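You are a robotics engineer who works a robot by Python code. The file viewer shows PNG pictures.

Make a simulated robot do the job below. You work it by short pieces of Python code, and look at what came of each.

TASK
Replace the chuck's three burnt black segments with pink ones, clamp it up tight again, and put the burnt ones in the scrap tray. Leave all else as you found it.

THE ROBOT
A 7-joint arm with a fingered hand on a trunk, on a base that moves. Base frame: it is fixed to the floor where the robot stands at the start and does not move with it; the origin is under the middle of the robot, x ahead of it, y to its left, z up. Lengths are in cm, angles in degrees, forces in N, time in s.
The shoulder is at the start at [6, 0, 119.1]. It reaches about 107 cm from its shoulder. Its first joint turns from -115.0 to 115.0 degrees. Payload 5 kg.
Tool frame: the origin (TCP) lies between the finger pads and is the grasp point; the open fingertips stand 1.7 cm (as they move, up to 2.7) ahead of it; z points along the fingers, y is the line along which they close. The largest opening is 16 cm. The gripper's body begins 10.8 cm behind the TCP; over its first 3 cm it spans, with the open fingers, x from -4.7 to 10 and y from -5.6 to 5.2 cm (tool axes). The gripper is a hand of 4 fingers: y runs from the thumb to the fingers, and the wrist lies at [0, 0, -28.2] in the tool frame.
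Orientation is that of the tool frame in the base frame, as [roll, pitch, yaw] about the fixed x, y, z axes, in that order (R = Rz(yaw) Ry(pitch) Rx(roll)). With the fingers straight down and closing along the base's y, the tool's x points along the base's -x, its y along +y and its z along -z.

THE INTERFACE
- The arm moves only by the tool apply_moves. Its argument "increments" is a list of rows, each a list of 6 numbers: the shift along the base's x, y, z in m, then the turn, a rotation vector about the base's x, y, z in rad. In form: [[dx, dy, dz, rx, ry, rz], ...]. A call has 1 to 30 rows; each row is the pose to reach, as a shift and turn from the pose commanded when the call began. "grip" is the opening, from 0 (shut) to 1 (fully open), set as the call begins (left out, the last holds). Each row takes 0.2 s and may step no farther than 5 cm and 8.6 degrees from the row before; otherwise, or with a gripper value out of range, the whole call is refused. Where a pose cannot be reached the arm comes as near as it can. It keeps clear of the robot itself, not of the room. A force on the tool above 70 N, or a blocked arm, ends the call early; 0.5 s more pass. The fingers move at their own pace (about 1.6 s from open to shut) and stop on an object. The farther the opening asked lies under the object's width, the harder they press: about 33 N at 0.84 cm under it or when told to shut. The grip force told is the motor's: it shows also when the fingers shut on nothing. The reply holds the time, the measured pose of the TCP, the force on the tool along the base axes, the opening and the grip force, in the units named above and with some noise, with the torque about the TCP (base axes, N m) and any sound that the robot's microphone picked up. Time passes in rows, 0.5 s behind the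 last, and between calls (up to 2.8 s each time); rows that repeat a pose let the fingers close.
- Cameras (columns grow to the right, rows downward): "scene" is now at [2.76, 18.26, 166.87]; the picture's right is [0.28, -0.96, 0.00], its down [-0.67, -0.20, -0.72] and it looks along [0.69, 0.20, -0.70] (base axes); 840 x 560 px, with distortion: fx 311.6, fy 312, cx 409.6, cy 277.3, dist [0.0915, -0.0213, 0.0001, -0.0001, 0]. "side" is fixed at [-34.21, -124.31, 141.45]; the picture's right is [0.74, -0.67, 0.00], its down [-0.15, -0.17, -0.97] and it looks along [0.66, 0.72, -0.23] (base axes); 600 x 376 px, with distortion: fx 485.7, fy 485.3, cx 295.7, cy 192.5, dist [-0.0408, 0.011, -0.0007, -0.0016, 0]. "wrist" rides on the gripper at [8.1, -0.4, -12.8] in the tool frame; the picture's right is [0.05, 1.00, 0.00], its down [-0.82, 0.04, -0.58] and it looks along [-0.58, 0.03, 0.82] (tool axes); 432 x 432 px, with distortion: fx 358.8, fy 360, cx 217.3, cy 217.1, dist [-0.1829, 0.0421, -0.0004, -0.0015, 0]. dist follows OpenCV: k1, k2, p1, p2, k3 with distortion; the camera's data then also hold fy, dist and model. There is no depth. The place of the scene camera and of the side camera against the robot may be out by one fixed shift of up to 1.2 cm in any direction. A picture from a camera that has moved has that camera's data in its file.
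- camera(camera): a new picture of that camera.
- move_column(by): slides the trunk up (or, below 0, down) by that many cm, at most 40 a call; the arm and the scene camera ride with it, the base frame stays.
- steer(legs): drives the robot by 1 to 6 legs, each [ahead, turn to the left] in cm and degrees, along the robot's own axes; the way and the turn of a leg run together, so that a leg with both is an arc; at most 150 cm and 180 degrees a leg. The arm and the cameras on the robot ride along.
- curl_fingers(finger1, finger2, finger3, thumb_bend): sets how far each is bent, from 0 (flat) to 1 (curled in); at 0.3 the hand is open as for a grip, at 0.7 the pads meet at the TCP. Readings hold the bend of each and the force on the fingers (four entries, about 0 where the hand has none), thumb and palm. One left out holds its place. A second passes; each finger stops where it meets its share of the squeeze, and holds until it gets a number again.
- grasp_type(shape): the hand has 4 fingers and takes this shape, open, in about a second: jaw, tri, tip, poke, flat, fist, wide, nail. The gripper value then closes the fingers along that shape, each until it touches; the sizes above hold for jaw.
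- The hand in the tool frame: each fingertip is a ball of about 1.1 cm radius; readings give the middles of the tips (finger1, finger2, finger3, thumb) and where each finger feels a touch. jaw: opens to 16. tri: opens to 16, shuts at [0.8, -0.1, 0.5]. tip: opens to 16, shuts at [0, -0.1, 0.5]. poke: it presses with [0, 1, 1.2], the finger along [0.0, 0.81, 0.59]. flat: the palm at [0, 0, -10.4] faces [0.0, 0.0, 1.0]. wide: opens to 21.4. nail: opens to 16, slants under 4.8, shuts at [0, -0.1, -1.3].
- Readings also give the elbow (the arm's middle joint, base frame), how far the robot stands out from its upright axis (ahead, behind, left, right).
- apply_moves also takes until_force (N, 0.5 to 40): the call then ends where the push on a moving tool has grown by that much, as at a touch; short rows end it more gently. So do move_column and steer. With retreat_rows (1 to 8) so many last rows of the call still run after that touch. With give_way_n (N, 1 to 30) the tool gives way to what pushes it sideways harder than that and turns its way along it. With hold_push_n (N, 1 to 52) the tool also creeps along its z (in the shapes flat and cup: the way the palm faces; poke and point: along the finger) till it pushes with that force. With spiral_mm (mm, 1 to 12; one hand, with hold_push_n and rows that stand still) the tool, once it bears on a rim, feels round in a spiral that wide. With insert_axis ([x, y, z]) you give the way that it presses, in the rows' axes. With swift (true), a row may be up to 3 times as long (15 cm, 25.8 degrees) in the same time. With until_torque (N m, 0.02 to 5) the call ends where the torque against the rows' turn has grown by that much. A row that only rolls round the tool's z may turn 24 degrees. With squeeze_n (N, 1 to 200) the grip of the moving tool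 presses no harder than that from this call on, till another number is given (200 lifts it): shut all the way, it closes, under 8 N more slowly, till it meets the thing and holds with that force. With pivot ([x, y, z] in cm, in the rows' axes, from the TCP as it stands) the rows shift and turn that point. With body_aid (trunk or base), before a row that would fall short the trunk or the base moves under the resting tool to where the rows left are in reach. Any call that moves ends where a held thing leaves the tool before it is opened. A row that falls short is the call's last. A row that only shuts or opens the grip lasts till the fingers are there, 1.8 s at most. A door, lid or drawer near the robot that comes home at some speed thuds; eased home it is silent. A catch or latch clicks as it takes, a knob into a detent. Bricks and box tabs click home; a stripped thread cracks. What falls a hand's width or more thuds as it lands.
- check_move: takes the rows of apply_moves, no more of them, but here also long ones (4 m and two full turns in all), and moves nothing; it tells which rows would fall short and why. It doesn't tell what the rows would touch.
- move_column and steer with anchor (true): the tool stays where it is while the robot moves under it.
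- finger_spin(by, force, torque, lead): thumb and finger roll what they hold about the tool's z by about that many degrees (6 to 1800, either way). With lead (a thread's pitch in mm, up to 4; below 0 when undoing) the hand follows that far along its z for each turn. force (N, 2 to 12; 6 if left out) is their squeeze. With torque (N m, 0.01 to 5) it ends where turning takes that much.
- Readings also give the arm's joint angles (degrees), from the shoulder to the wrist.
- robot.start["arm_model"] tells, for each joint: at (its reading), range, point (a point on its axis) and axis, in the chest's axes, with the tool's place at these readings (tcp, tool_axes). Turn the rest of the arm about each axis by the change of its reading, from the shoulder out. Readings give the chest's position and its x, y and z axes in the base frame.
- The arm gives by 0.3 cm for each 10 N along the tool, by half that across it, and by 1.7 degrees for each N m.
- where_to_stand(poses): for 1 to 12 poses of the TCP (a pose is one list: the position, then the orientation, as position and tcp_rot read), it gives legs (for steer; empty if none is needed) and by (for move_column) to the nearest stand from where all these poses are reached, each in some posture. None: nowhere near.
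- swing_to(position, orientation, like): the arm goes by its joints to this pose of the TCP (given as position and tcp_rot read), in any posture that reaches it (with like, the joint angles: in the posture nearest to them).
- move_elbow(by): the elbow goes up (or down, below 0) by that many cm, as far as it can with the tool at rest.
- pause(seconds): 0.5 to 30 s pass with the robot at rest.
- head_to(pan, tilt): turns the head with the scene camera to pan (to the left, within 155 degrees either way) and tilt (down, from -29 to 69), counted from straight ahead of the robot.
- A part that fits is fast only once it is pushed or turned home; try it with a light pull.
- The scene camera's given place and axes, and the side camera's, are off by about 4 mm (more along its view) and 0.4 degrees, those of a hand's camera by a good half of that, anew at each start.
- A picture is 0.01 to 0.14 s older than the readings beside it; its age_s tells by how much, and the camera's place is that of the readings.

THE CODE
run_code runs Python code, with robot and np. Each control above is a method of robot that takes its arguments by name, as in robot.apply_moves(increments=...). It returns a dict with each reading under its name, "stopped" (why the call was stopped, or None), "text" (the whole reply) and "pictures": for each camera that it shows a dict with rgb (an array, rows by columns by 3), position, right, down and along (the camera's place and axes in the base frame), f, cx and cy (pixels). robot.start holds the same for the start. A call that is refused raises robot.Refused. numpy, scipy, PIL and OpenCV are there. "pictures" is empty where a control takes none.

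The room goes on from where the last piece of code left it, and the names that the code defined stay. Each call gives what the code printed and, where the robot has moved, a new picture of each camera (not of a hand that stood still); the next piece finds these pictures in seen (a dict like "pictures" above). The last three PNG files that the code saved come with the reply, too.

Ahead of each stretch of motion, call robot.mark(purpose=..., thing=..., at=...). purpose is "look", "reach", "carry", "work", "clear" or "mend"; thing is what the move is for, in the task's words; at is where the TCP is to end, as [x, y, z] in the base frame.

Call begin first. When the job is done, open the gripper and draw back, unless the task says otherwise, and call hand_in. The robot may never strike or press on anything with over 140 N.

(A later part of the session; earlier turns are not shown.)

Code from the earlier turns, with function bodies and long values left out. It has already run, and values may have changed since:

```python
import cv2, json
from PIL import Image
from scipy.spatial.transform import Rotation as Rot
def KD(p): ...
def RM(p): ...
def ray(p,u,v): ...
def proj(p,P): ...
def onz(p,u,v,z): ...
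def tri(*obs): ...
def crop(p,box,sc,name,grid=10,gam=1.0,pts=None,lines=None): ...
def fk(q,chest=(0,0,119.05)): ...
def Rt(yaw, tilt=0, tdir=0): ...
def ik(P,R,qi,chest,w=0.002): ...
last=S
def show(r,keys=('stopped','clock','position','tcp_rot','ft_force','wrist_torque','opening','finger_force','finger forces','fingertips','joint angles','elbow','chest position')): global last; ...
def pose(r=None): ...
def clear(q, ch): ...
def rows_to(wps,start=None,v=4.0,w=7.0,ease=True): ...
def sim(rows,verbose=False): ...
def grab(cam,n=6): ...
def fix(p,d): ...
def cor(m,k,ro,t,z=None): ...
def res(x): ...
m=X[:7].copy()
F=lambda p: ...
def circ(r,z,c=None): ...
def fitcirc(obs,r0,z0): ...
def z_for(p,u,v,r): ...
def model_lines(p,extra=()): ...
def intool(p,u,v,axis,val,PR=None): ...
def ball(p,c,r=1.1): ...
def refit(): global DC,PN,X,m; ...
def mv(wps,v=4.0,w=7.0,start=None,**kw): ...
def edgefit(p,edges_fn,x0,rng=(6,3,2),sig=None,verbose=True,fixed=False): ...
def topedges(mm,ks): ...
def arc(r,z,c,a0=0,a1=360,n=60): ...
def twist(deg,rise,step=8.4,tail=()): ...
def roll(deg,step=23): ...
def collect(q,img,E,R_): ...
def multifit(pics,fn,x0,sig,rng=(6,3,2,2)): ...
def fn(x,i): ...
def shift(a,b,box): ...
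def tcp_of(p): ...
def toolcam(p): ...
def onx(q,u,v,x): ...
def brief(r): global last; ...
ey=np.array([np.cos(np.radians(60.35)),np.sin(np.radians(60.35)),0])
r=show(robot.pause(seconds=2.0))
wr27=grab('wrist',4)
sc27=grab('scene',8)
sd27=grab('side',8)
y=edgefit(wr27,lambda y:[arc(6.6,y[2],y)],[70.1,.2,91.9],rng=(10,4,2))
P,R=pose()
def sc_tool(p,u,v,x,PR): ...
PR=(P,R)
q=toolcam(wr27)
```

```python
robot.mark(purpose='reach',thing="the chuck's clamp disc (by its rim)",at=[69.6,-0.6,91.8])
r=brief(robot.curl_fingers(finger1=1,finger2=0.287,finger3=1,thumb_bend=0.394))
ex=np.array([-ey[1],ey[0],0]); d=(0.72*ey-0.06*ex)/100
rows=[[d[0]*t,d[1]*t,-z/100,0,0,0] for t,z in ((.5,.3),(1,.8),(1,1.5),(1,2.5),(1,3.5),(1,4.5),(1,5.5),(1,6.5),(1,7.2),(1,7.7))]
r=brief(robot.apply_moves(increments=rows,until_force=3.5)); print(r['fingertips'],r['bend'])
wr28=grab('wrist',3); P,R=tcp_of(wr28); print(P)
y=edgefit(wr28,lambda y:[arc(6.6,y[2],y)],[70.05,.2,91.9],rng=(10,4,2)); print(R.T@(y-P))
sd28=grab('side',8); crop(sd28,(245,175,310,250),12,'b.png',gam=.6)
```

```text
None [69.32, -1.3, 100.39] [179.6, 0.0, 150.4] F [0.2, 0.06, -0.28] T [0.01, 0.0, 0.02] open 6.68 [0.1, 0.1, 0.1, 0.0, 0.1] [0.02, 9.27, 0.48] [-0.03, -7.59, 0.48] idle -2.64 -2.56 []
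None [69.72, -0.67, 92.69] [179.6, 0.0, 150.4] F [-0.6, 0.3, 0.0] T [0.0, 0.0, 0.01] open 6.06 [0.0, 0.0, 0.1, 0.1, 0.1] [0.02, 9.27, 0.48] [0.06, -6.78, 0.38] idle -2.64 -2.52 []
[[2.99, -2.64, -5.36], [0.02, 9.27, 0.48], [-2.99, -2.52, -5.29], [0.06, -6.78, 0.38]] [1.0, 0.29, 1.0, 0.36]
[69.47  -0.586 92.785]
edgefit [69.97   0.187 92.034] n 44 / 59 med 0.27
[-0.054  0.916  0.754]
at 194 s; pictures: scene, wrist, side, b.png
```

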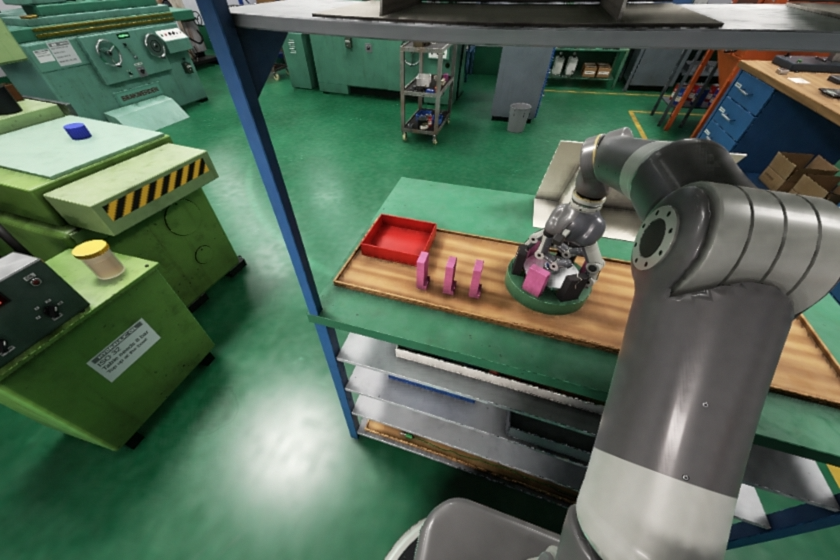

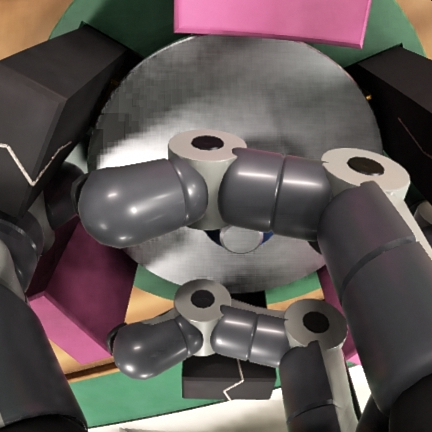

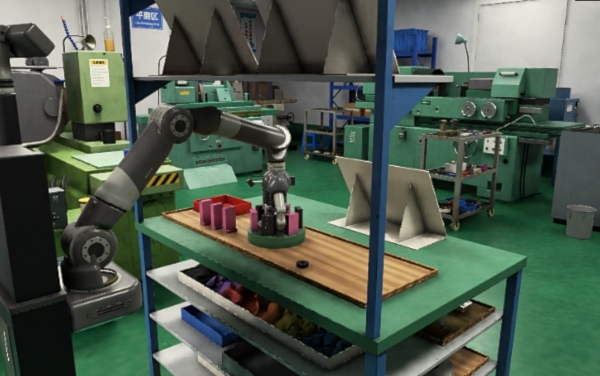

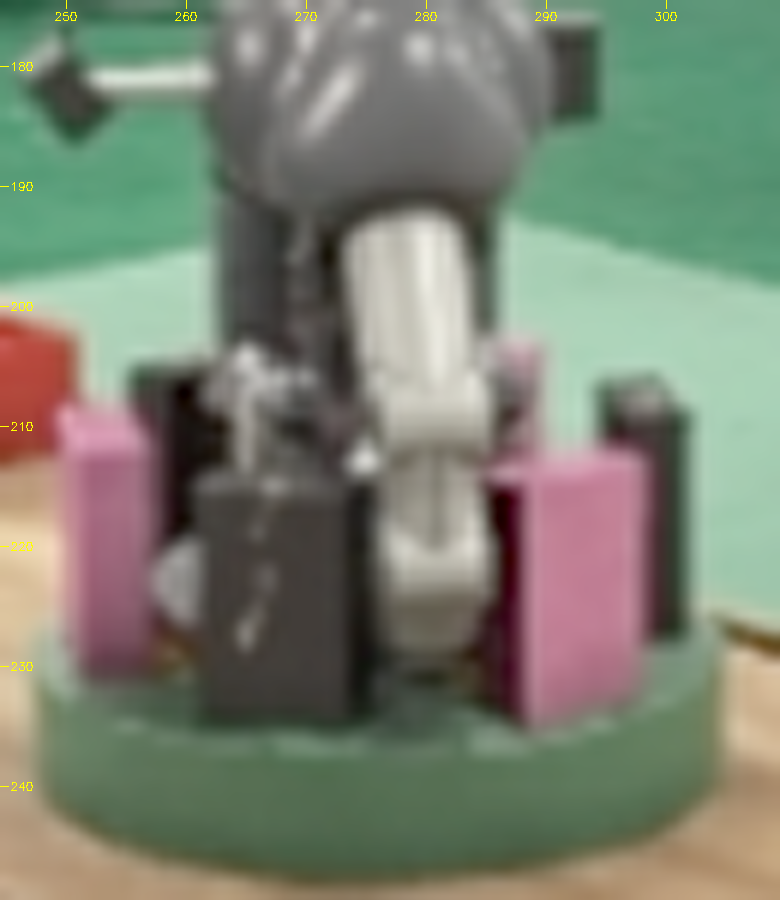

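```python
r=brief(robot.pause(seconds=1.0)); print(r['fingertips'],r['bend'])
wr29=grab('wrist',3); sc29=grab('scene',8)
crop(wr29,(0,120,160,300),6,'a.png',gam=.5); crop(sc29,(500,205,620,320),9,'b.png',gam=.6)
```

```text
None [69.72, -0.67, 92.67] [179.6, 0.0, 150.4] F [-0.1, -0.11, 0.01] T [0.01, 0.02, 0.02] open 6.06 [0.0, 0.0, 0.0, 0.0, 0.2] [0.02, 9.27, 0.48] [0.06, -6.78, 0.38] idle -2.64 -2.52 []
[[2.99, -2.64, -5.36], [0.02, 9.27, 0.48], [-2.99, -2.52, -5.29], [0.06, -6.78, 0.38]] [1.0, 0.29, 1.0, 0.36]
at 195 s; pictures: scene, wrist, side, a.png, b.png
```

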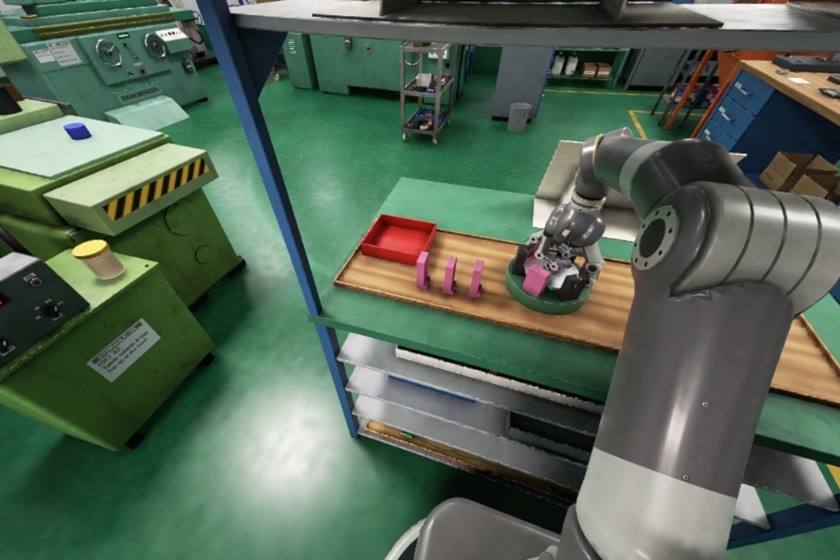

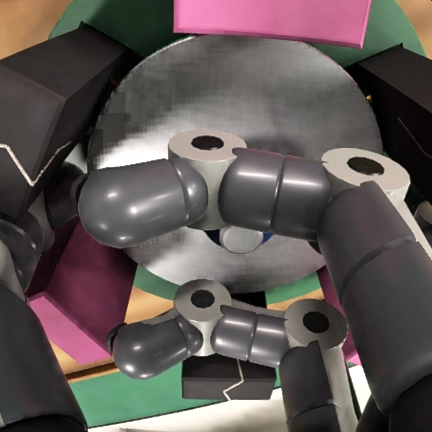

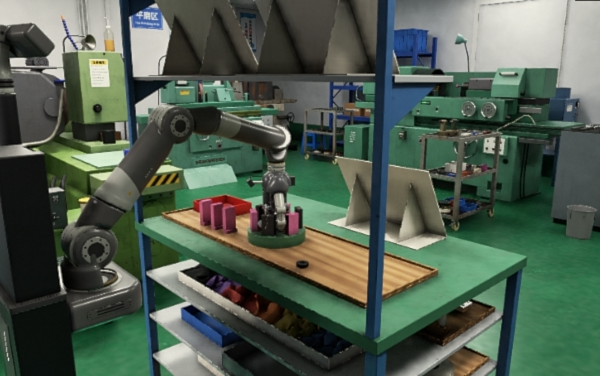

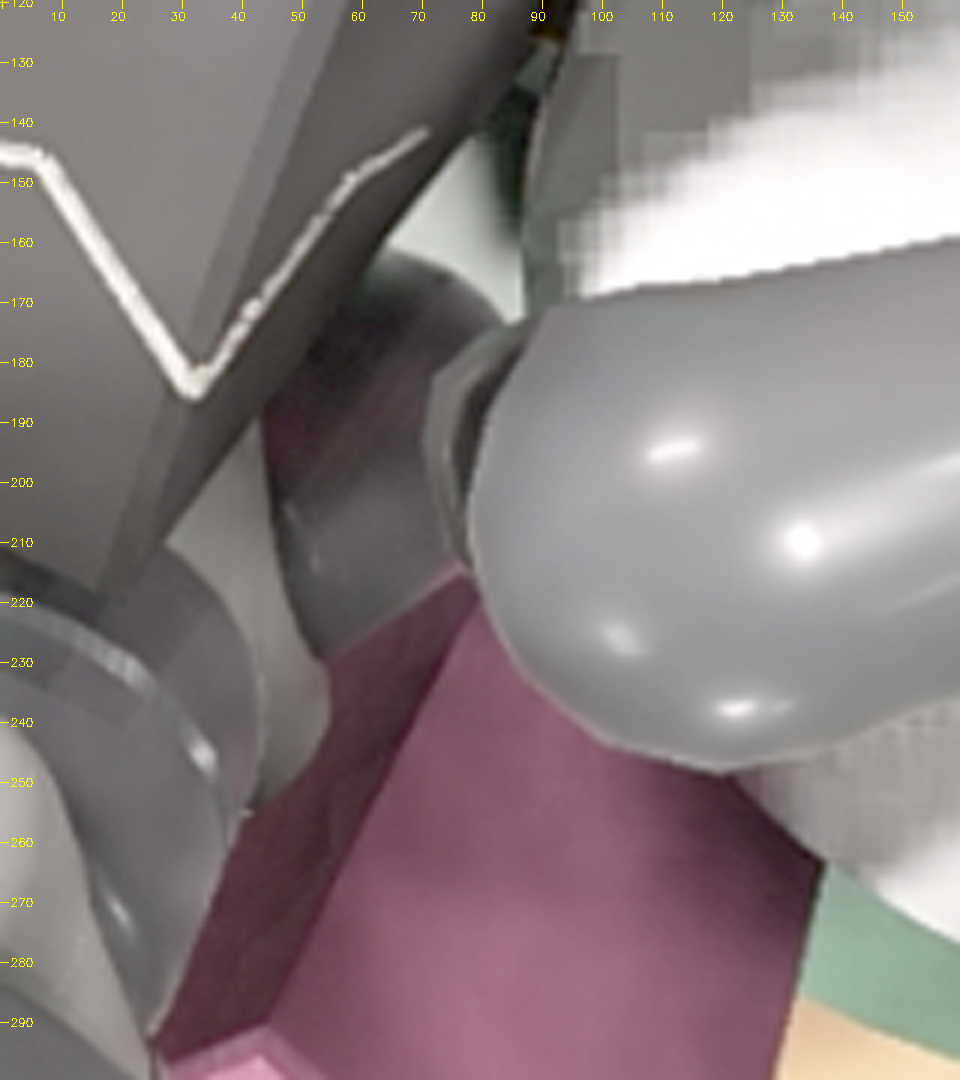

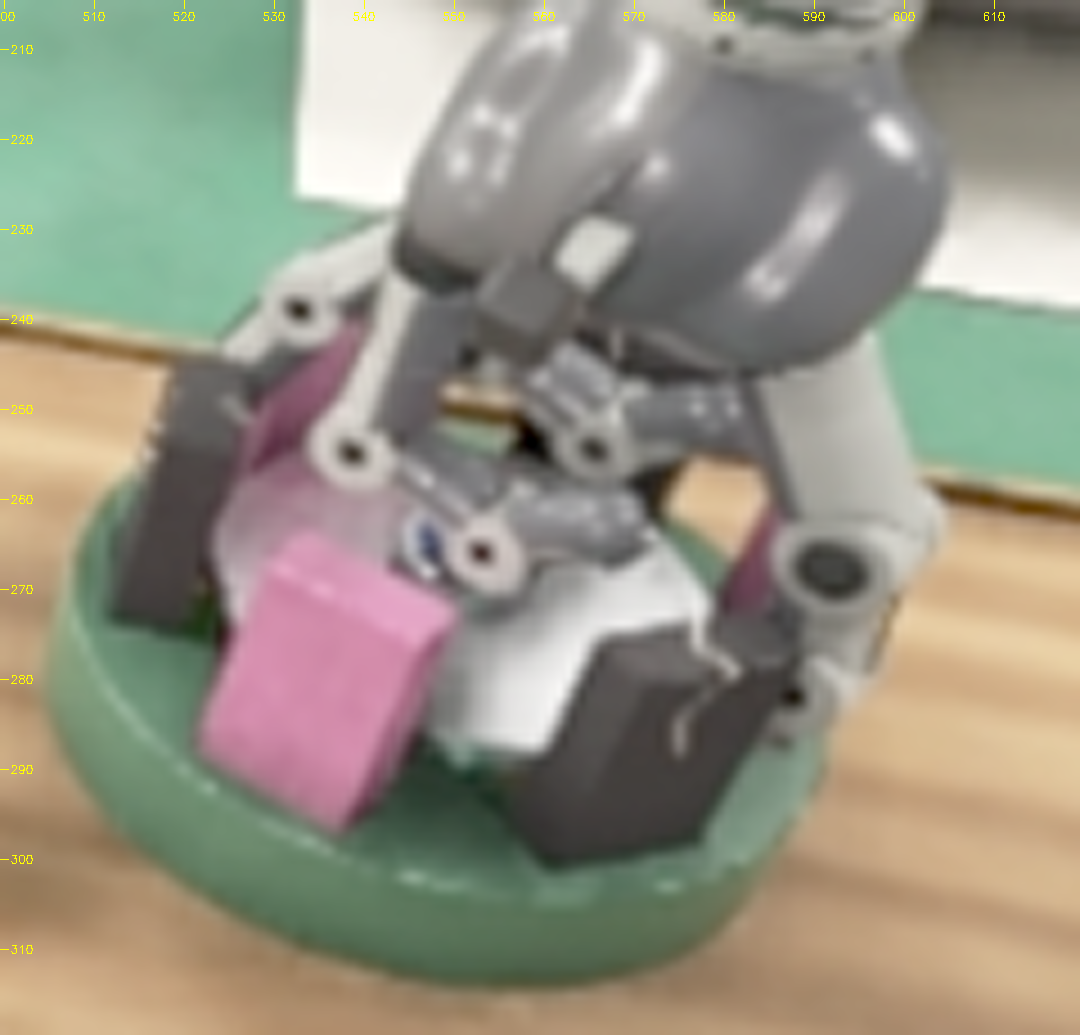

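```python
d=(-0.22*ey)/100
rows=[[d[0],d[1],-z/100,0,0,0] for z in (.1,.4,.65,.85,1.0,1.15,1.3,1.45)]
r=brief(robot.apply_moves(increments=rows,until_force=4,squeeze_n=60))
wr30=grab('wrist',3); P,R=tcp_of(wr30); print(P)
y=edgefit(wr30,lambda y:[arc(6.6,y[2],y)],[70.05,.2,91.9],rng=(10,4,2)); print(R.T@(y-P))
```

```text
None [69.63, -0.8, 91.25] [179.8, 0.0, 150.4] F [0.3, 0.2, 0.3] T [0.03, -0.03, -0.01] open 5.98 [0.1, 0.9, 0.0, 0.1, 0.1] [0.02, 9.27, 0.48] [0.03, -7.01, -0.08] idle -2.64 -2.52 ['touch: [-, [0.03, 9.32, 1.48], -, -]']
[69.505 -0.851 91.154]
edgefit [70.079  0.09  91.908] n 35 / 59 med 0.29
[-0.035  1.103 -0.753]
at 197 s; pictures: scene, wrist, side
```

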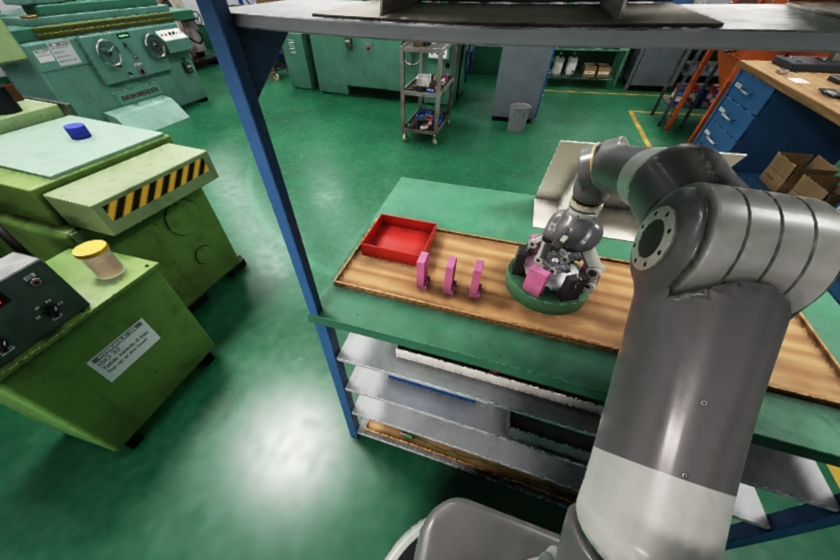

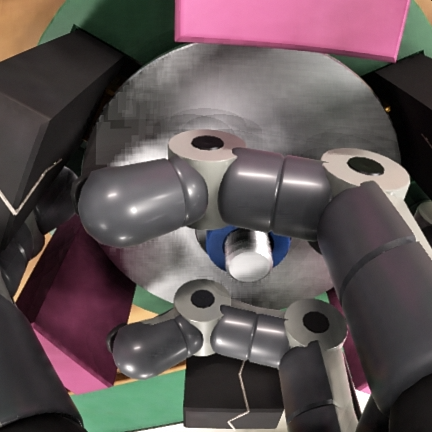

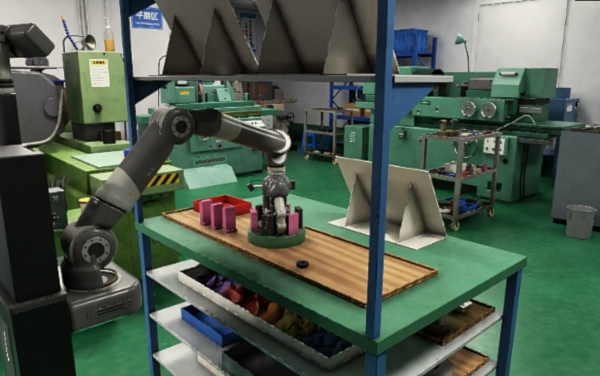

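```python
r=brief(robot.curl_fingers(finger1=1,finger2=0.335,finger3=1,thumb_bend=0.43)); print(r['bend'])
r=brief(robot.pause(seconds=0.6)); print(r['bend'])
wr31=grab('wrist',3); P,R=tcp_of(wr31); print(P)
y=edgefit(wr31,lambda y:[arc(6.6,y[2],y)],[70.05,.2,91.9],rng=(10,4,2)); print(R.T@(y-P))
```

```text
None [69.47, -1.09, 91.33] [-179.6, 0.1, 149.9] F [-4.17, -5.21, 2.23] T [-0.09, 0.04, -0.12] open 5.56 [0.0, 8.5, 0.1, 0.0, 17.3] [0.03, 8.96, 0.38] [-0.05, -6.18, 0.11] idle -2.64 -2.52 ['touch: [-, [0.11, 8.12, -0.1], -, [-0.16, -5.19, 0.24]]']
[1.0, 0.31, 1.0, 0.39]
None [69.57, -1.1, 91.41] [-179.9, 0.0, 150.1] F [-3.82, -5.88, 3.48] T [-0.04, 0.02, -0.13] open 5.6 [0.1, 8.1, 0.0, 0.0, 15.6] [0.03, 8.84, 0.62] [0.01, -6.19, 0.08] idle -2.64 -2.52 ['touch: [-, [0.1, 7.95, -0.09], -, [-0.17, -5.27, 0.15]]']
[1.0, 0.31, 1.0, 0.39]
[69.45  -1.028 91.343]
edgefit [70.149  0.275 92.   ] n 39 / 59 med 0.39
[ 0.039  1.477 -0.659]
at 199 s; pictures: scene, wrist, side
```

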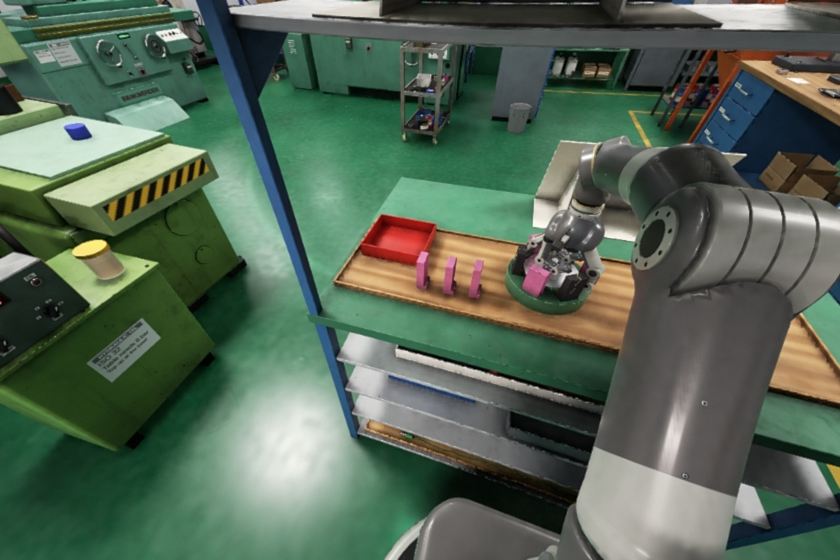

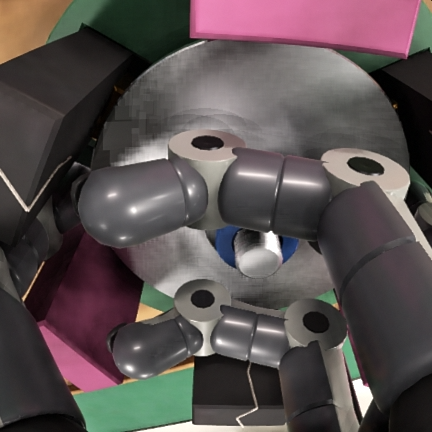

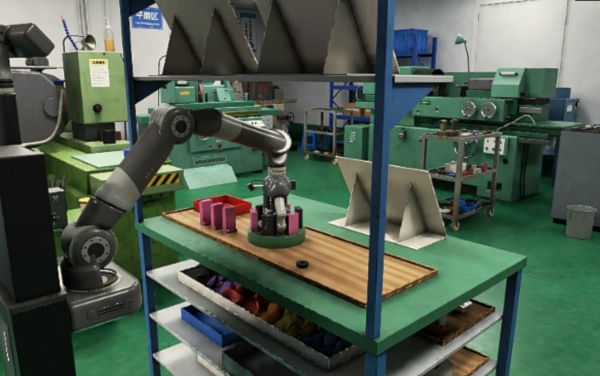

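```python
r=brief(robot.curl_fingers(finger1=1,finger2=0.38,finger3=1,thumb_bend=0.43)); print(r['bend'])
r=brief(robot.pause(seconds=0.6)); print(r['bend'])
wr31=grab('wrist',3); P,R=tcp_of(wr31); print(P)
y=edgefit(wr31,lambda y:[arc(6.6,y[2],y)],[70.05,.2,91.9],rng=(10,4,2)); print(R.T@(y-P))
```

```text
None [69.57, -1.09, 91.36] [-179.9, 0.0, 150.1] F [-2.75, -4.41, 2.79] T [-0.22, 0.15, -0.14] open 5.58 [0.0, 6.5, 0.0, 0.0, 13.4] [-0.01, 8.79, 0.45] [0.02, -6.19, 0.01] idle -2.64 -2.52 ['touch: [-, [0.1, 7.97, -0.18], -, [-0.14, -5.34, 0.2]]']
[1.0, 0.32, 1.0, 0.39]
None [69.56, -1.11, 91.36] [-179.8, 0.0, 150.1] F [-3.04, -5.49, 2.23] T [-0.22, 0.1, -0.11] open 5.55 [0.0, 6.2, 0.1, 0.1, 13.6] [-0.01, 8.79, 0.45] [0.02, -6.19, 0.01] idle -2.64 -2.52 ['touch: [-, [0.15, 8.02, -0.03], -, [-0.12, -5.33, 0.17]]']
[1.0, 0.32, 1.0, 0.39]
[69.387 -1.012 91.168]
edgefit [70.094  0.3   91.868] n 36 / 59 med 0.28
[ 0.041  1.487 -0.707]
at 200 s; pictures: scene, wrist, side
```

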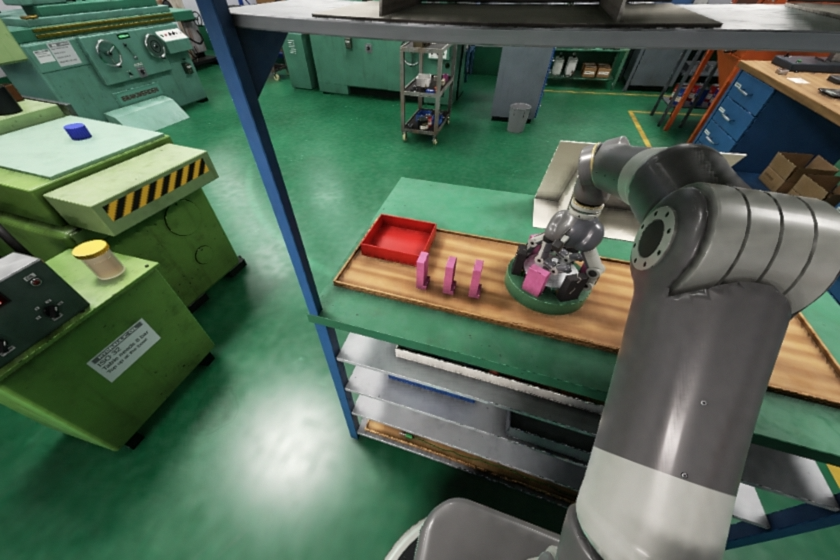

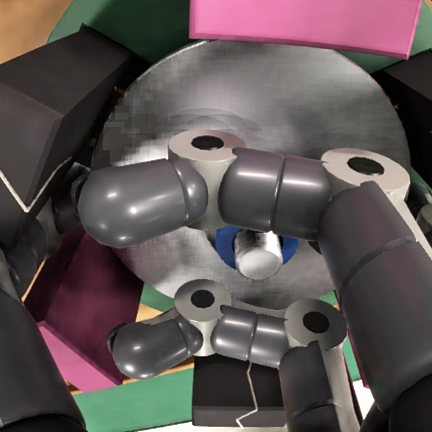

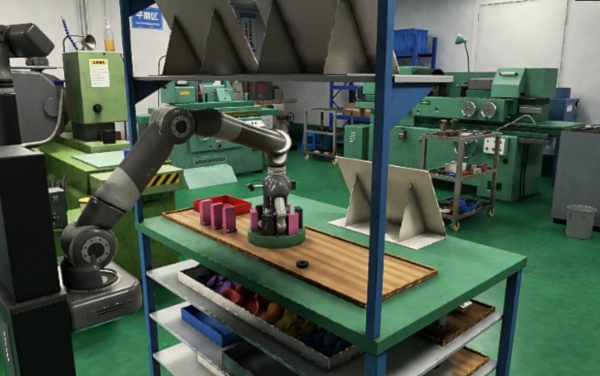

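```python
r=brief(robot.curl_fingers(finger2=0.385,thumb_bend=0.43)); print(r['bend'],r['finger_force'])
r=brief(robot.pause(seconds=0.6)); print(r['bend'],r['finger_force'])
wr31=grab('wrist',3); P,R=tcp_of(wr31); print(P)
y=edgefit(wr31,lambda y:[arc(6.6,y[2],y)],[70.05,.2,91.9],rng=(10,4,2)); print(R.T@(y-P))
```

```text
None [69.57, -1.1, 91.37] [-179.9, 0.0, 150.1] F [-2.36, -4.01, 2.14] T [-0.23, 0.1, -0.08] open 5.6 [0.0, 8.9, 0.0, 0.0, 15.9] [-0.01, 8.79, 0.45] [0.02, -6.19, 0.01] idle -2.64 -2.52 ['touch: [-, [0.07, 8.1, 0.05], -, [-0.14, -5.37, 0.23]]']
[1.0, 0.32, 1.0, 0.39] 11.8
None [69.57, -1.11, 91.37] [-179.8, 0.0, 150.1] F [-3.14, -4.98, 2.55] T [-0.21, 0.13, -0.14] open 5.6 [0.0, 8.7, 0.0, 0.0, 16.0] [-0.01, 8.79, 0.45] [0.02, -6.19, 0.01] idle -2.64 -2.52 ['touch: [-, [0.17, 8.01, 0.0], -, [-0.1, -5.24, 0.2]]']
[1.0, 0.32, 1.0, 0.39] 12.6
[69.393 -1.013 91.179]
edgefit [70.102  0.299 91.871] n 35 / 59 med 0.28
[ 0.039  1.487 -0.7  ]
at 202 s; pictures: scene, wrist, side
```

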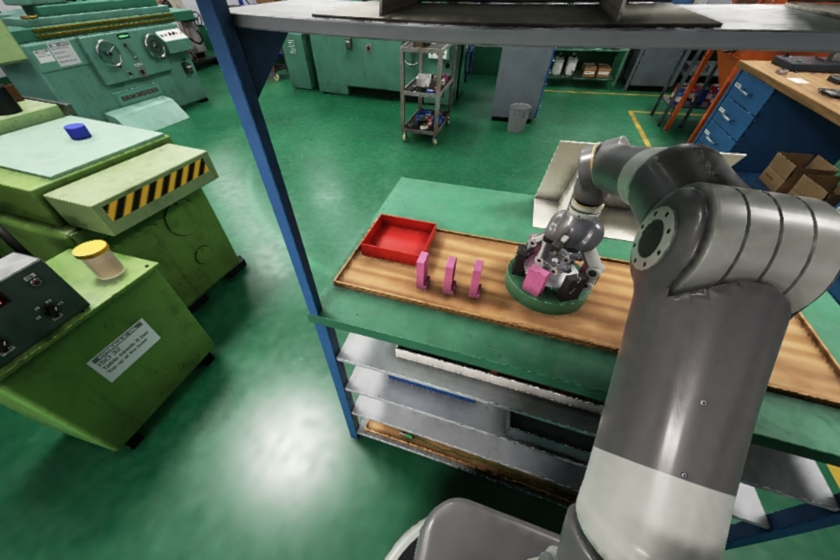

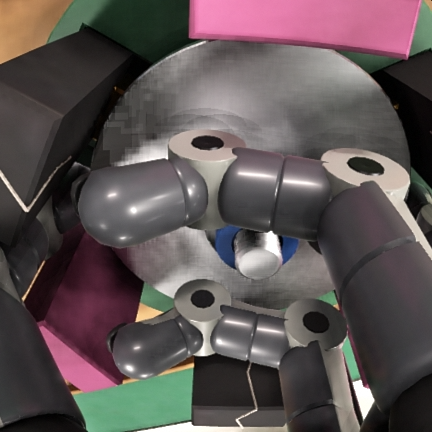

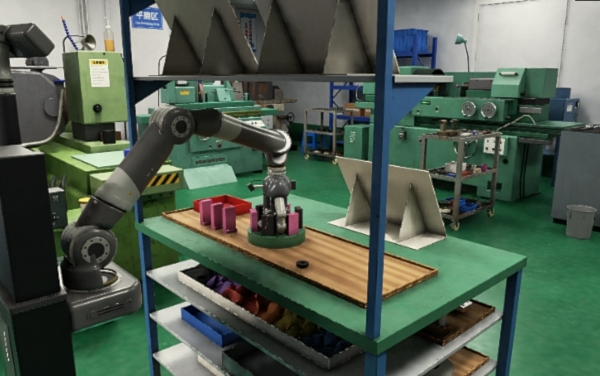

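```python
robot.mark(purpose='carry',thing="the clamp disc with its spacer, off the stud",at=[69.4,-1.1,101.5])
d=(-0.36*ey)/100
r=brief(robot.apply_moves(increments=[[d[0],d[1],z/100,0,0,0] for z in (.1,.3,.55,.8,1.0,1.0,1.0)]))
wr32=grab('wrist',3); P,R=tcp_of(wr32); print(P)
y=edgefit(wr32,lambda y:[arc(6.6,y[2],y)],[70.05,.2,P[2]+.6],rng=(10,4,2)); print(R.T@(y-P))
sd32=grab('side',8); crop(sd32,(245,175,310,250),12,'b.png',gam=.6)
```

```text
None [69.44, -1.14, 92.34] [-179.7, 0.0, 150.3] F [0.47, 0.27, -0.8] T [-0.28, 0.11, -0.05] open 5.4 [0.0, 7.6, 0.1, 0.1, 6.8] [0.01, 8.71, 0.38] [-0.05, -5.98, -0.03] idle -2.64 -2.52 ['touch: [-, [0.13, 7.89, 0.46], -, [-0.11, -5.2, 0.6]]']
[69.163 -1.035 92.229]
edgefit [69.919  0.204 92.876] n 25 / 59 med 0.63
[-0.044  1.447 -0.653]
at 203 s; pictures: scene, wrist, side, b.png
```

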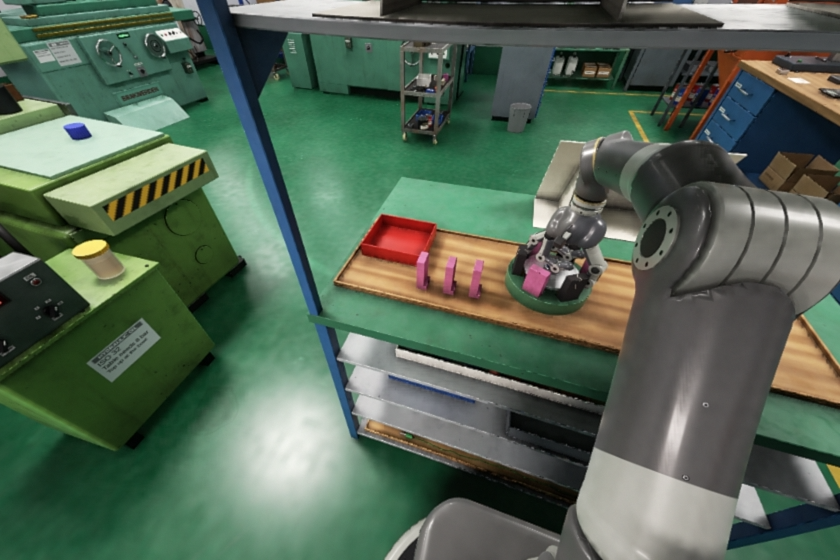

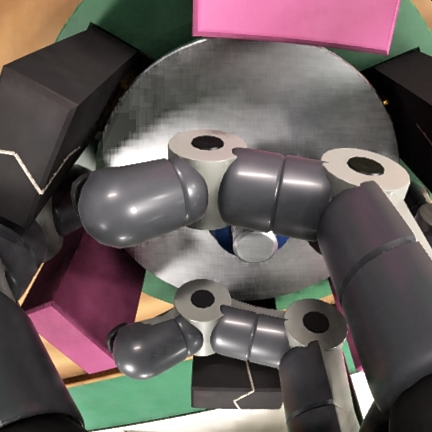

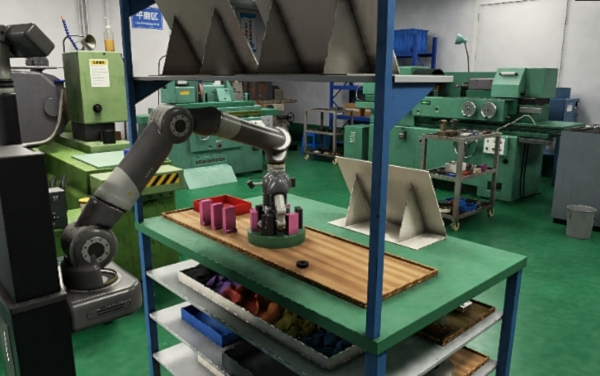

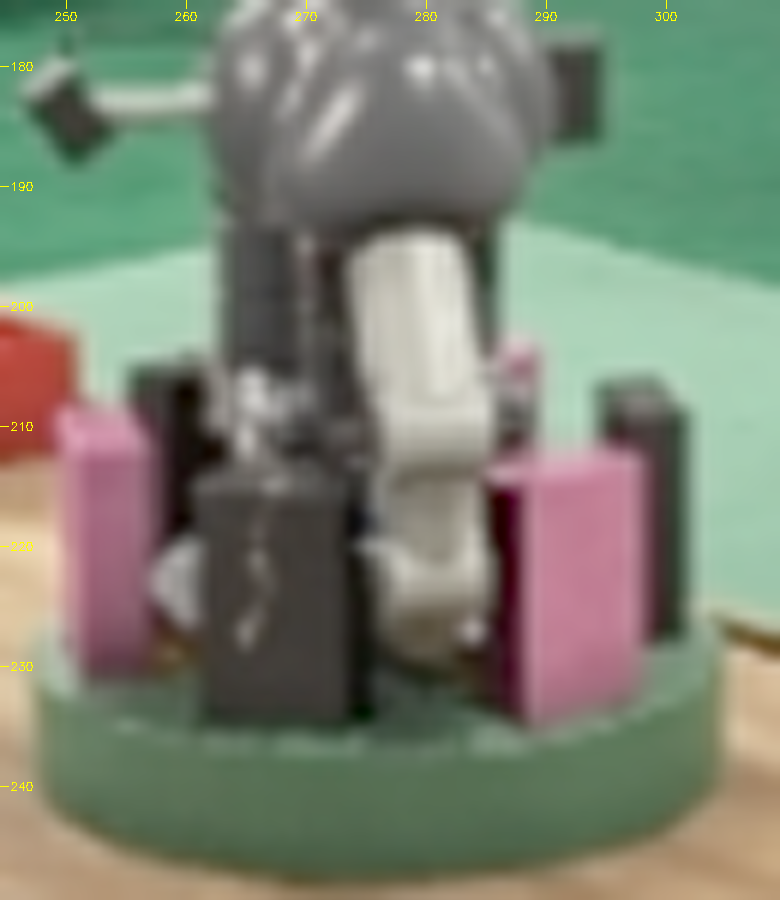

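```python
robot.mark(purpose='mend',thing="the clamp disc (firmer pinch under its rim)",at=[69.6,-0.85,91.2])
r=brief(robot.curl_fingers(finger2=0.29,thumb_bend=0.375)); print(r['bend'])
d=(0.25*ey)/100
r=brief(robot.apply_moves(increments=[[d[0],d[1],-z/100,0,0,0] for z in (.2,.5,.75,.95,1.1,1.25)],until_force=5,squeeze_n=200)); print(r['bend'])
r=brief(robot.curl_fingers(finger2=0.42,thumb_bend=0.50)); print(r['bend'],r['finger_force'])
r=brief(robot.pause(seconds=0.6)); print(r['bend'],r['finger_force'])
wr33=grab('wrist',3); P,R=tcp_of(wr33); print(P)
y=edgefit(wr33,lambda y:[arc(6.6,y[2],y)],[70.05,.2,91.9],rng=(10,4,2)); print(R.T@(y-P))
```

```text
None [69.23, -1.06, 92.32] [179.9, 0.1, 150.4] F [0.76, 0.9, 0.64] T [-0.04, -0.01, 0.02] open 6.51 [0.1, 0.1, 0.0, 0.0, 0.0] [-0.08, 9.59, 0.28] [-0.04, -7.36, 0.3] idle -2.64 -2.52 []
[1.0, 0.26, 1.0, 0.35]
stopped in row 6: the force on the tool changed by as much as was asked; the commanded pose now lies on the row's line, as far along as the tool got [69.37, -0.93, 91.34] [-179.8, 0.0, 150.4] F [0.7, -0.3, -0.1] T [0.01, -0.02, 0.02] open 6.32 [0.1, 0.0, 0.0, 0.0, 0.1] [0.01, 9.27, 0.56] [0.03, -7.37, 0.21] idle -2.64 -2.52 []
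[1.0, 0.28, 1.0, 0.36]
None [69.21, -1.41, 91.71] [-179.0, 0.2, 150.3] F [-2.39, -3.02, 3.65] T [-0.5, 0.32, -0.04] open 5.89 [0.1, 4.6, 0.0, 0.1, 17.3] [-0.07, 9.06, 0.33] [0.01, -5.87, 0.53] idle -2.64 -2.52 ['touch: [-, [0.11, 8.2, -0.09], -, [-0.02, -5.4, 1.2]]']
[1.0, 0.3, 1.0, 0.35] 10.8
None [69.22, -1.38, 91.7] [-178.9, 0.3, 150.3] F [-4.25, -6.0, 4.71] T [-0.54, 0.28, 0.0] open 5.86 [0.0, 4.7, 0.0, 0.0, 17.4] [-0.07, 9.06, 0.33] [0.01, -5.87, 0.53] idle -2.64 -2.52 ['touch: [-, [0.1, 8.16, 0.01], -, [0.03, -5.43, 1.05]]']
[1.0, 0.3, 1.0, 0.35] 11.1
[69.27  -1.245 91.677]
edgefit [70.061  0.254 91.941] n 40 / 59 med 0.5
[ 0.06   1.689 -0.301]
at 208 s; pictures: scene, wrist, side
```

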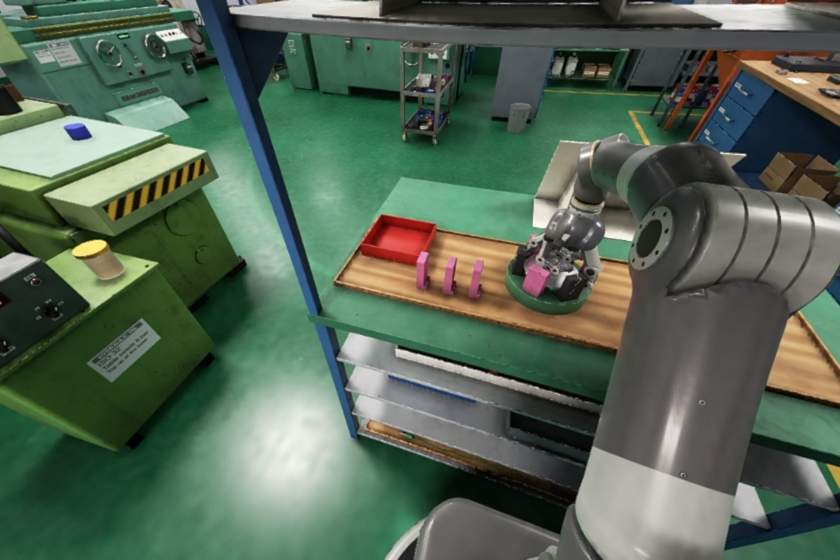

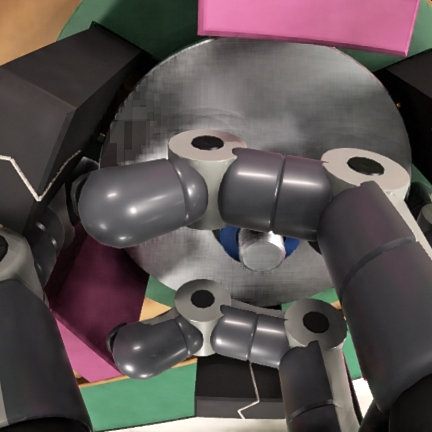

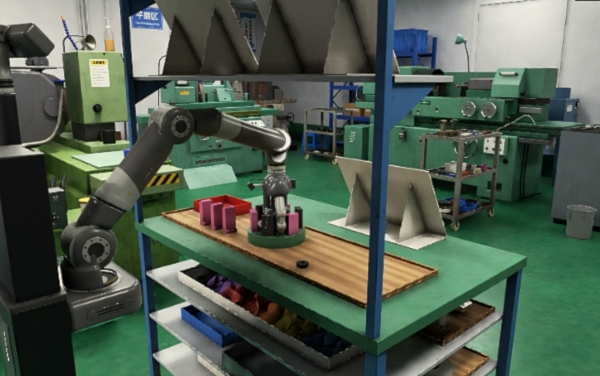

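```python
d=(-0.65*ey)/100
r=brief(robot.apply_moves(increments=[[d[0]*t,d[1]*t,.001*t,0,0,0] for t in (.35,.7,1,1,1,1)])); print(r['bend'],r['finger_force'])
wr34=grab('wrist',3); P,R=tcp_of(wr34); print(P)
y=edgefit(wr34,lambda y:[arc(6.6,y[2],y)],[70.05,.2,91.9],rng=(10,4,2)); print(R.T@(y-P))
sd34=grab('side',8); crop(sd34,(245,175,310,250),12,'b.png',gam=.6)
```

```text
None [69.11, -1.6, 91.78] [-178.8, 0.2, 150.4] F [1.27, -1.07, 3.19] T [-0.55, 0.32, 0.03] open 5.78 [0.0, 7.7, 0.1, 0.0, 14.1] [-0.03, 9.42, 0.26] [-0.02, -5.64, 0.57] idle -2.64 -2.52 ['touch: [-, [0.12, 8.5, -0.14], -, [0.02, -5.23, 1.4]]']
[1.0, 0.28, 1.0, 0.36] 10.5
[68.897 -1.538 91.659]
edgefit [69.864  0.261 91.89 ] n 37 / 59 med 0.45
[ 0.045  2.037 -0.273]
at 209 s; pictures: scene, wrist, side, b.png
```

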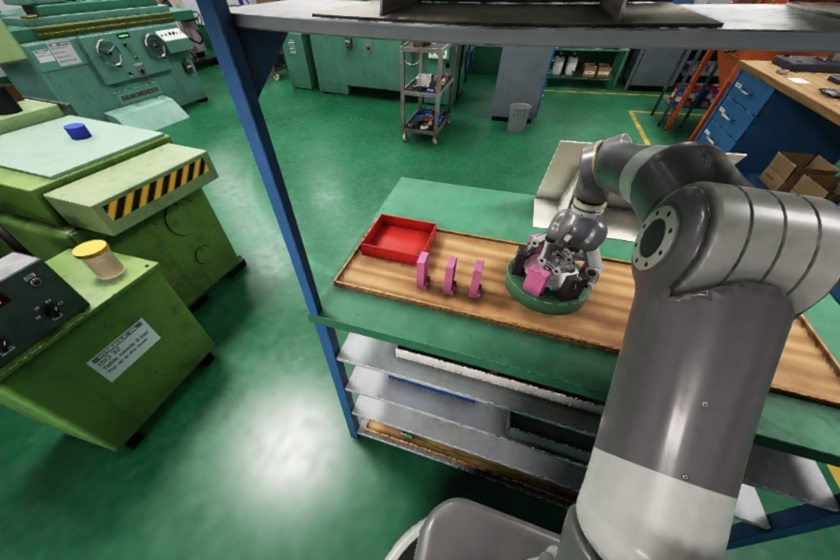

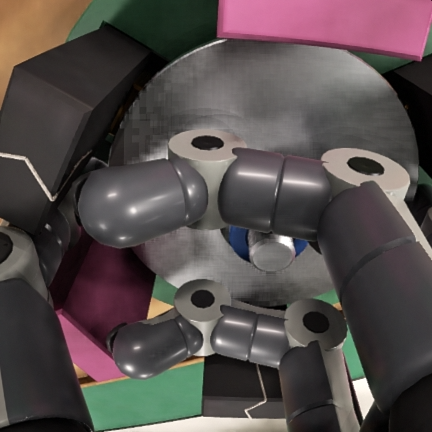

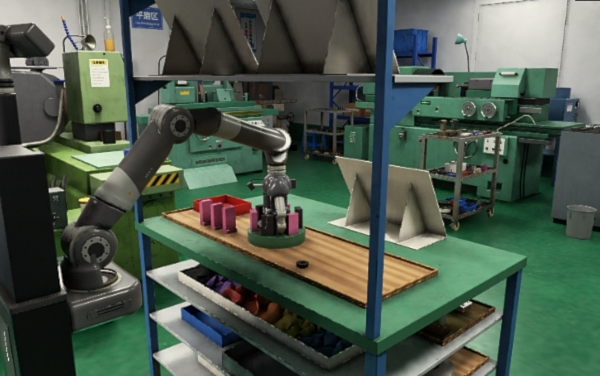

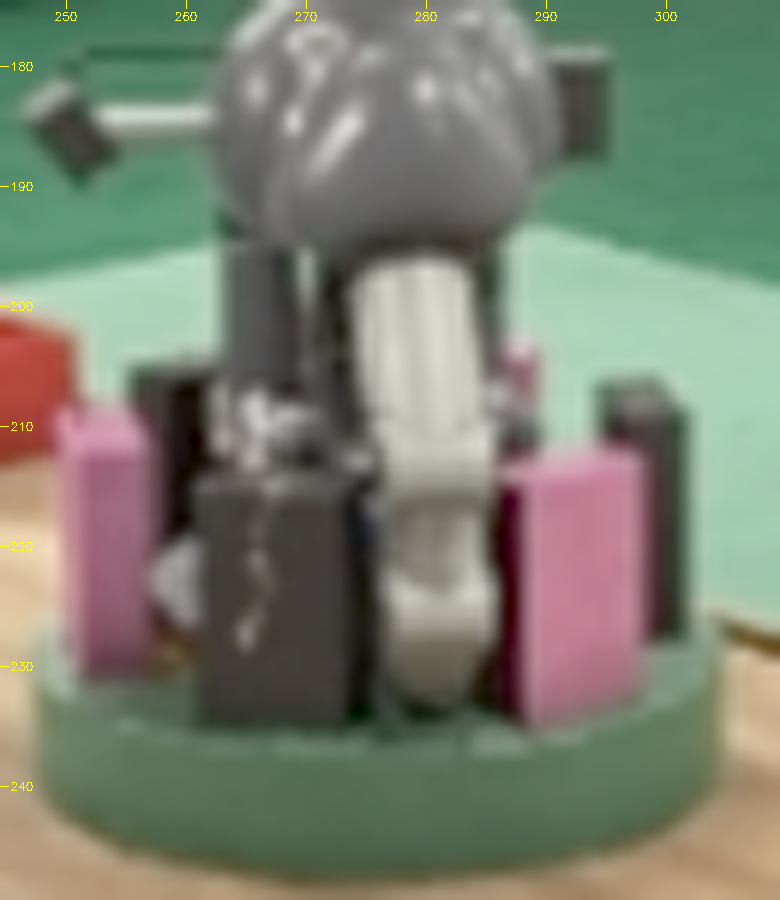

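```python
robot.mark(purpose='work',thing="the clamp disc (light pull to feel its weight)",at=[69.1,-1.6,92.8])
def sides(r,yf=0.085,yt=-0.052):
    Fz=r.get('mean force',r['ft_force'])[2]; Tx=np.dot(r['wrist_torque'],ex)
    Ff=(-Tx-yt*Fz)/(yf-yt); return round(Ff,1),round(Fz-Ff,1)
logs=[]
for i in range(5):
    r=brief(robot.apply_moves(increments=[[0,0,.002,0,0,0]]*3)); print('   sides',sides(r))
    w=grab('wrist',2); s_=grab('side',5); c_=grab('scene',5); logs.append((r,w,s_,c_))
    if r['stopped']: break
tiles=[cv2.resize(l[2]['rgb'][205:245,245:305],None,fx=7,fy=7,interpolation=cv2.INTER_CUBIC) for l in [(0,0,sd34)]+logs]
while len(tiles)<6: tiles.append(tiles[-1]*0)
Image.fromarray((255*(np.vstack([np.hstack(tiles[:3]),np.hstack(tiles[3:6])])/255.)**.6).astype(np.uint8)).save('a.png')
```

```text
None [69.1, -1.6, 91.8] [-179.0, 0.1, 150.4] F [1.53, -2.05, 1.3] T [-0.44, 0.24, 0.01] open 5.78 [0.1, 7.4, 0.1, 0.0, 12.5] [-0.03, 9.42, 0.26] [-0.02, -5.64, 0.57] idle -2.64 -2.52 ['touch: [-, [0.16, 8.54, -0.12], -, [-0.05, -5.15, 1.29]]']
   sides (np.float64(-3.2), np.float64(4.5))
None [69.12, -1.73, 91.9] [-179.5, 0.1, 150.4] F [0.73, -3.19, -2.4] T [-0.26, 0.17, -0.03] open 5.78 [0.0, 6.2, 0.0, 0.0, 11.9] [-0.03, 9.42, 0.26] [-0.02, -5.64, 0.57] idle -2.64 -2.52 ['touch: [-, [0.07, 8.51, 0.09], -, [-0.13, -5.03, 1.01]]']
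   sides (np.float64(-3.2), np.float64(0.8))
None [69.1, -1.73, 91.95] [-179.8, -0.1, 150.3] F [-0.01, -3.15, -4.92] T [-0.09, 0.04, -0.01] open 5.78 [0.0, 6.5, 0.0, 0.0, 9.2] [-0.03, 9.42, 0.26] [-0.02, -5.64, 0.57] idle -2.64 -2.52 ['touch: [-, [0.1, 8.5, 0.2], -, [-0.1, -4.6, 0.69]]']
   sides (np.float64(-2.6), np.float64(-2.3))
None [69.09, -1.51, 92.2] [-179.9, -0.2, 150.1] F [-0.79, -3.1, -5.09] T [-0.01, 0.04, -0.04] open 5.78 [0.0, 6.2, 0.0, 0.0, 8.9] [-0.03, 9.42, 0.26] [-0.02, -5.64, 0.57] idle -2.64 -2.52 ['touch: [-, [0.08, 8.62, 0.47], -, [-0.14, -4.57, 0.55]]']
   sides (np.float64(-2.1), np.float64(-3.0))
None [69.02, -1.72, 92.52] [179.6, -0.1, 150.2] F [-2.14, -3.85, -0.9] T [0.21, -0.1, -0.01] open 5.76 [0.1, 5.5, 0.1, 0.0, 10.6] [0.05, 9.32, 0.29] [-0.01, -5.28, 0.72] idle -2.64 -2.52 ['touch: [-, [0.04, 8.67, 0.89], -, [-0.07, -4.21, 0.9]]']
   sides (np.float64(1.4), np.float64(-2.3))
at 213 s; pictures: scene, wrist, side, a.png
```

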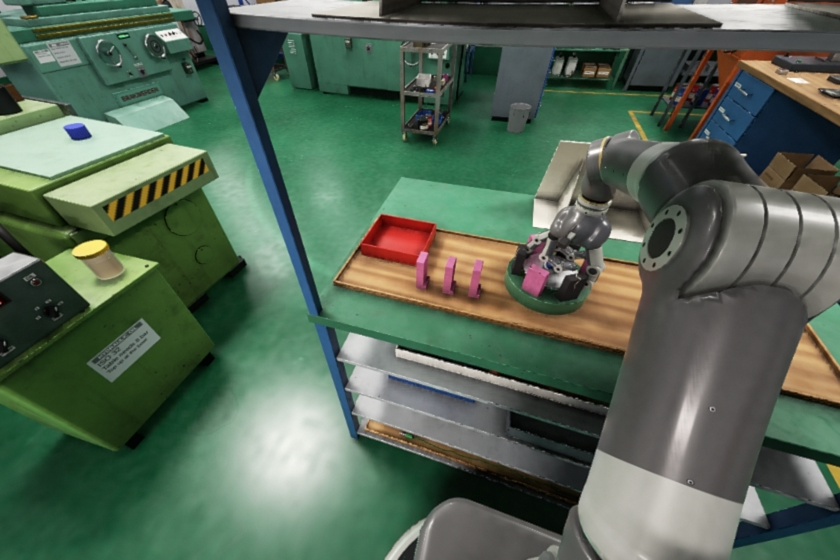

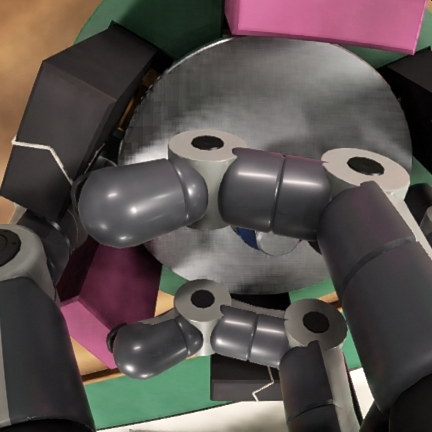

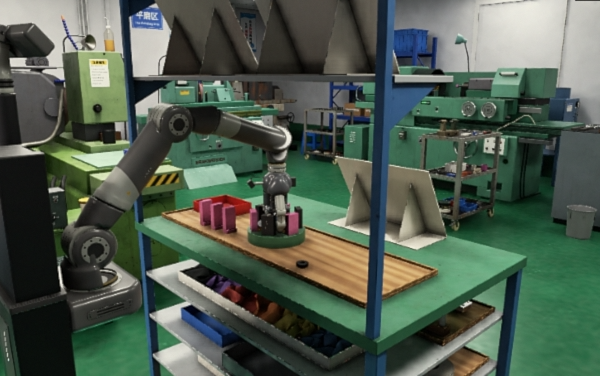

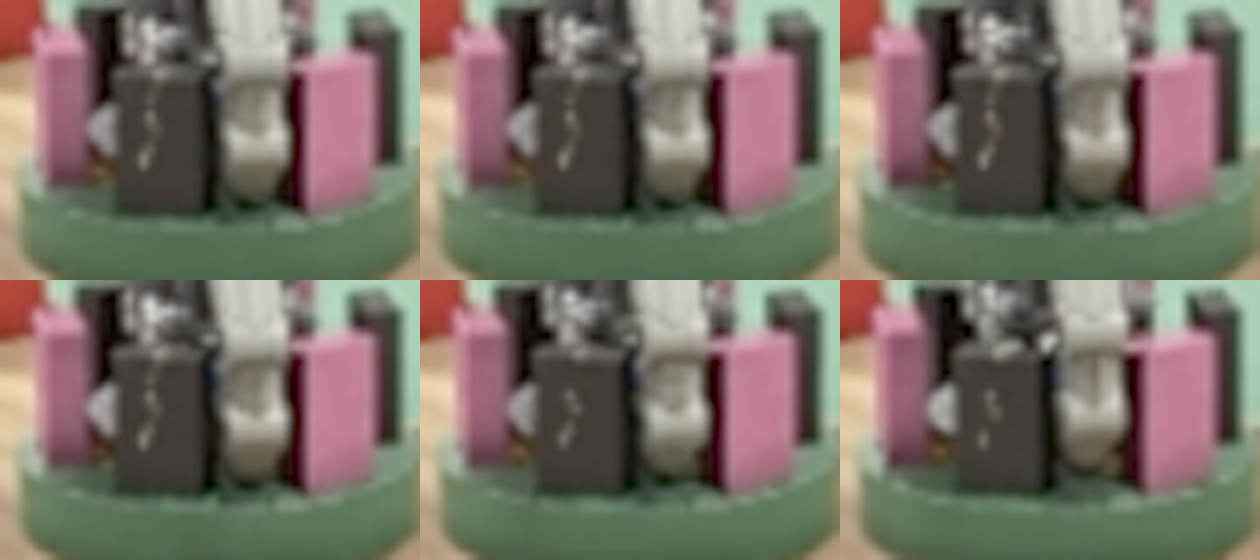

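```python
def ring(c,r,tx,ty,a0=0,a1=360,n=80):
    P=arc(r,0,[0,0],a0,a1,n); return Rot.from_rotvec(np.radians(tx)*ex+np.radians(ty)*ey).apply(P)+np.array(c)
for l in [(0,wr34)]+logs:
    w=l[1]
    x=edgefit(w,lambda x:topedges(np.r_[x,m[3:]],[1,2,3,5]),[69.95,.2,30.3],rng=(10,5,2),verbose=False)
    y=edgefit(w,lambda y:[ring([x[0],x[1],y[0]],6.6,y[1],0)],[91.95,0],rng=(10,6,3,2),verbose=False); print(x,y)
w=logs[-1][1]; w0=logs[0][1]
crop(w0,(60,10,432,320),3,'a.png',gam=.55); crop(w,(60,10,432,320),3,'b.png',gam=.55,lines=[proj(F(w),ring([x[0],x[1],91.92],6.6,0,0))])
crop(logs[-1][3],(500,205,620,320),9,'c.png',gam=.6)
```

```text
[69.775  0.282 30.567] [91.944 -0.11 ]
[69.962  0.225 30.209] [91.916  0.191]
[70.073  0.177 30.455] [92.036 -0.327]
[69.951  0.181 30.228] [91.938 -0.017]
[70.153  0.177 30.34 ] [91.954 -0.324]
[69.935  0.24  30.482] [91.915 -0.383]
at 213 s; pictures: a.png, b.png, c.png
```

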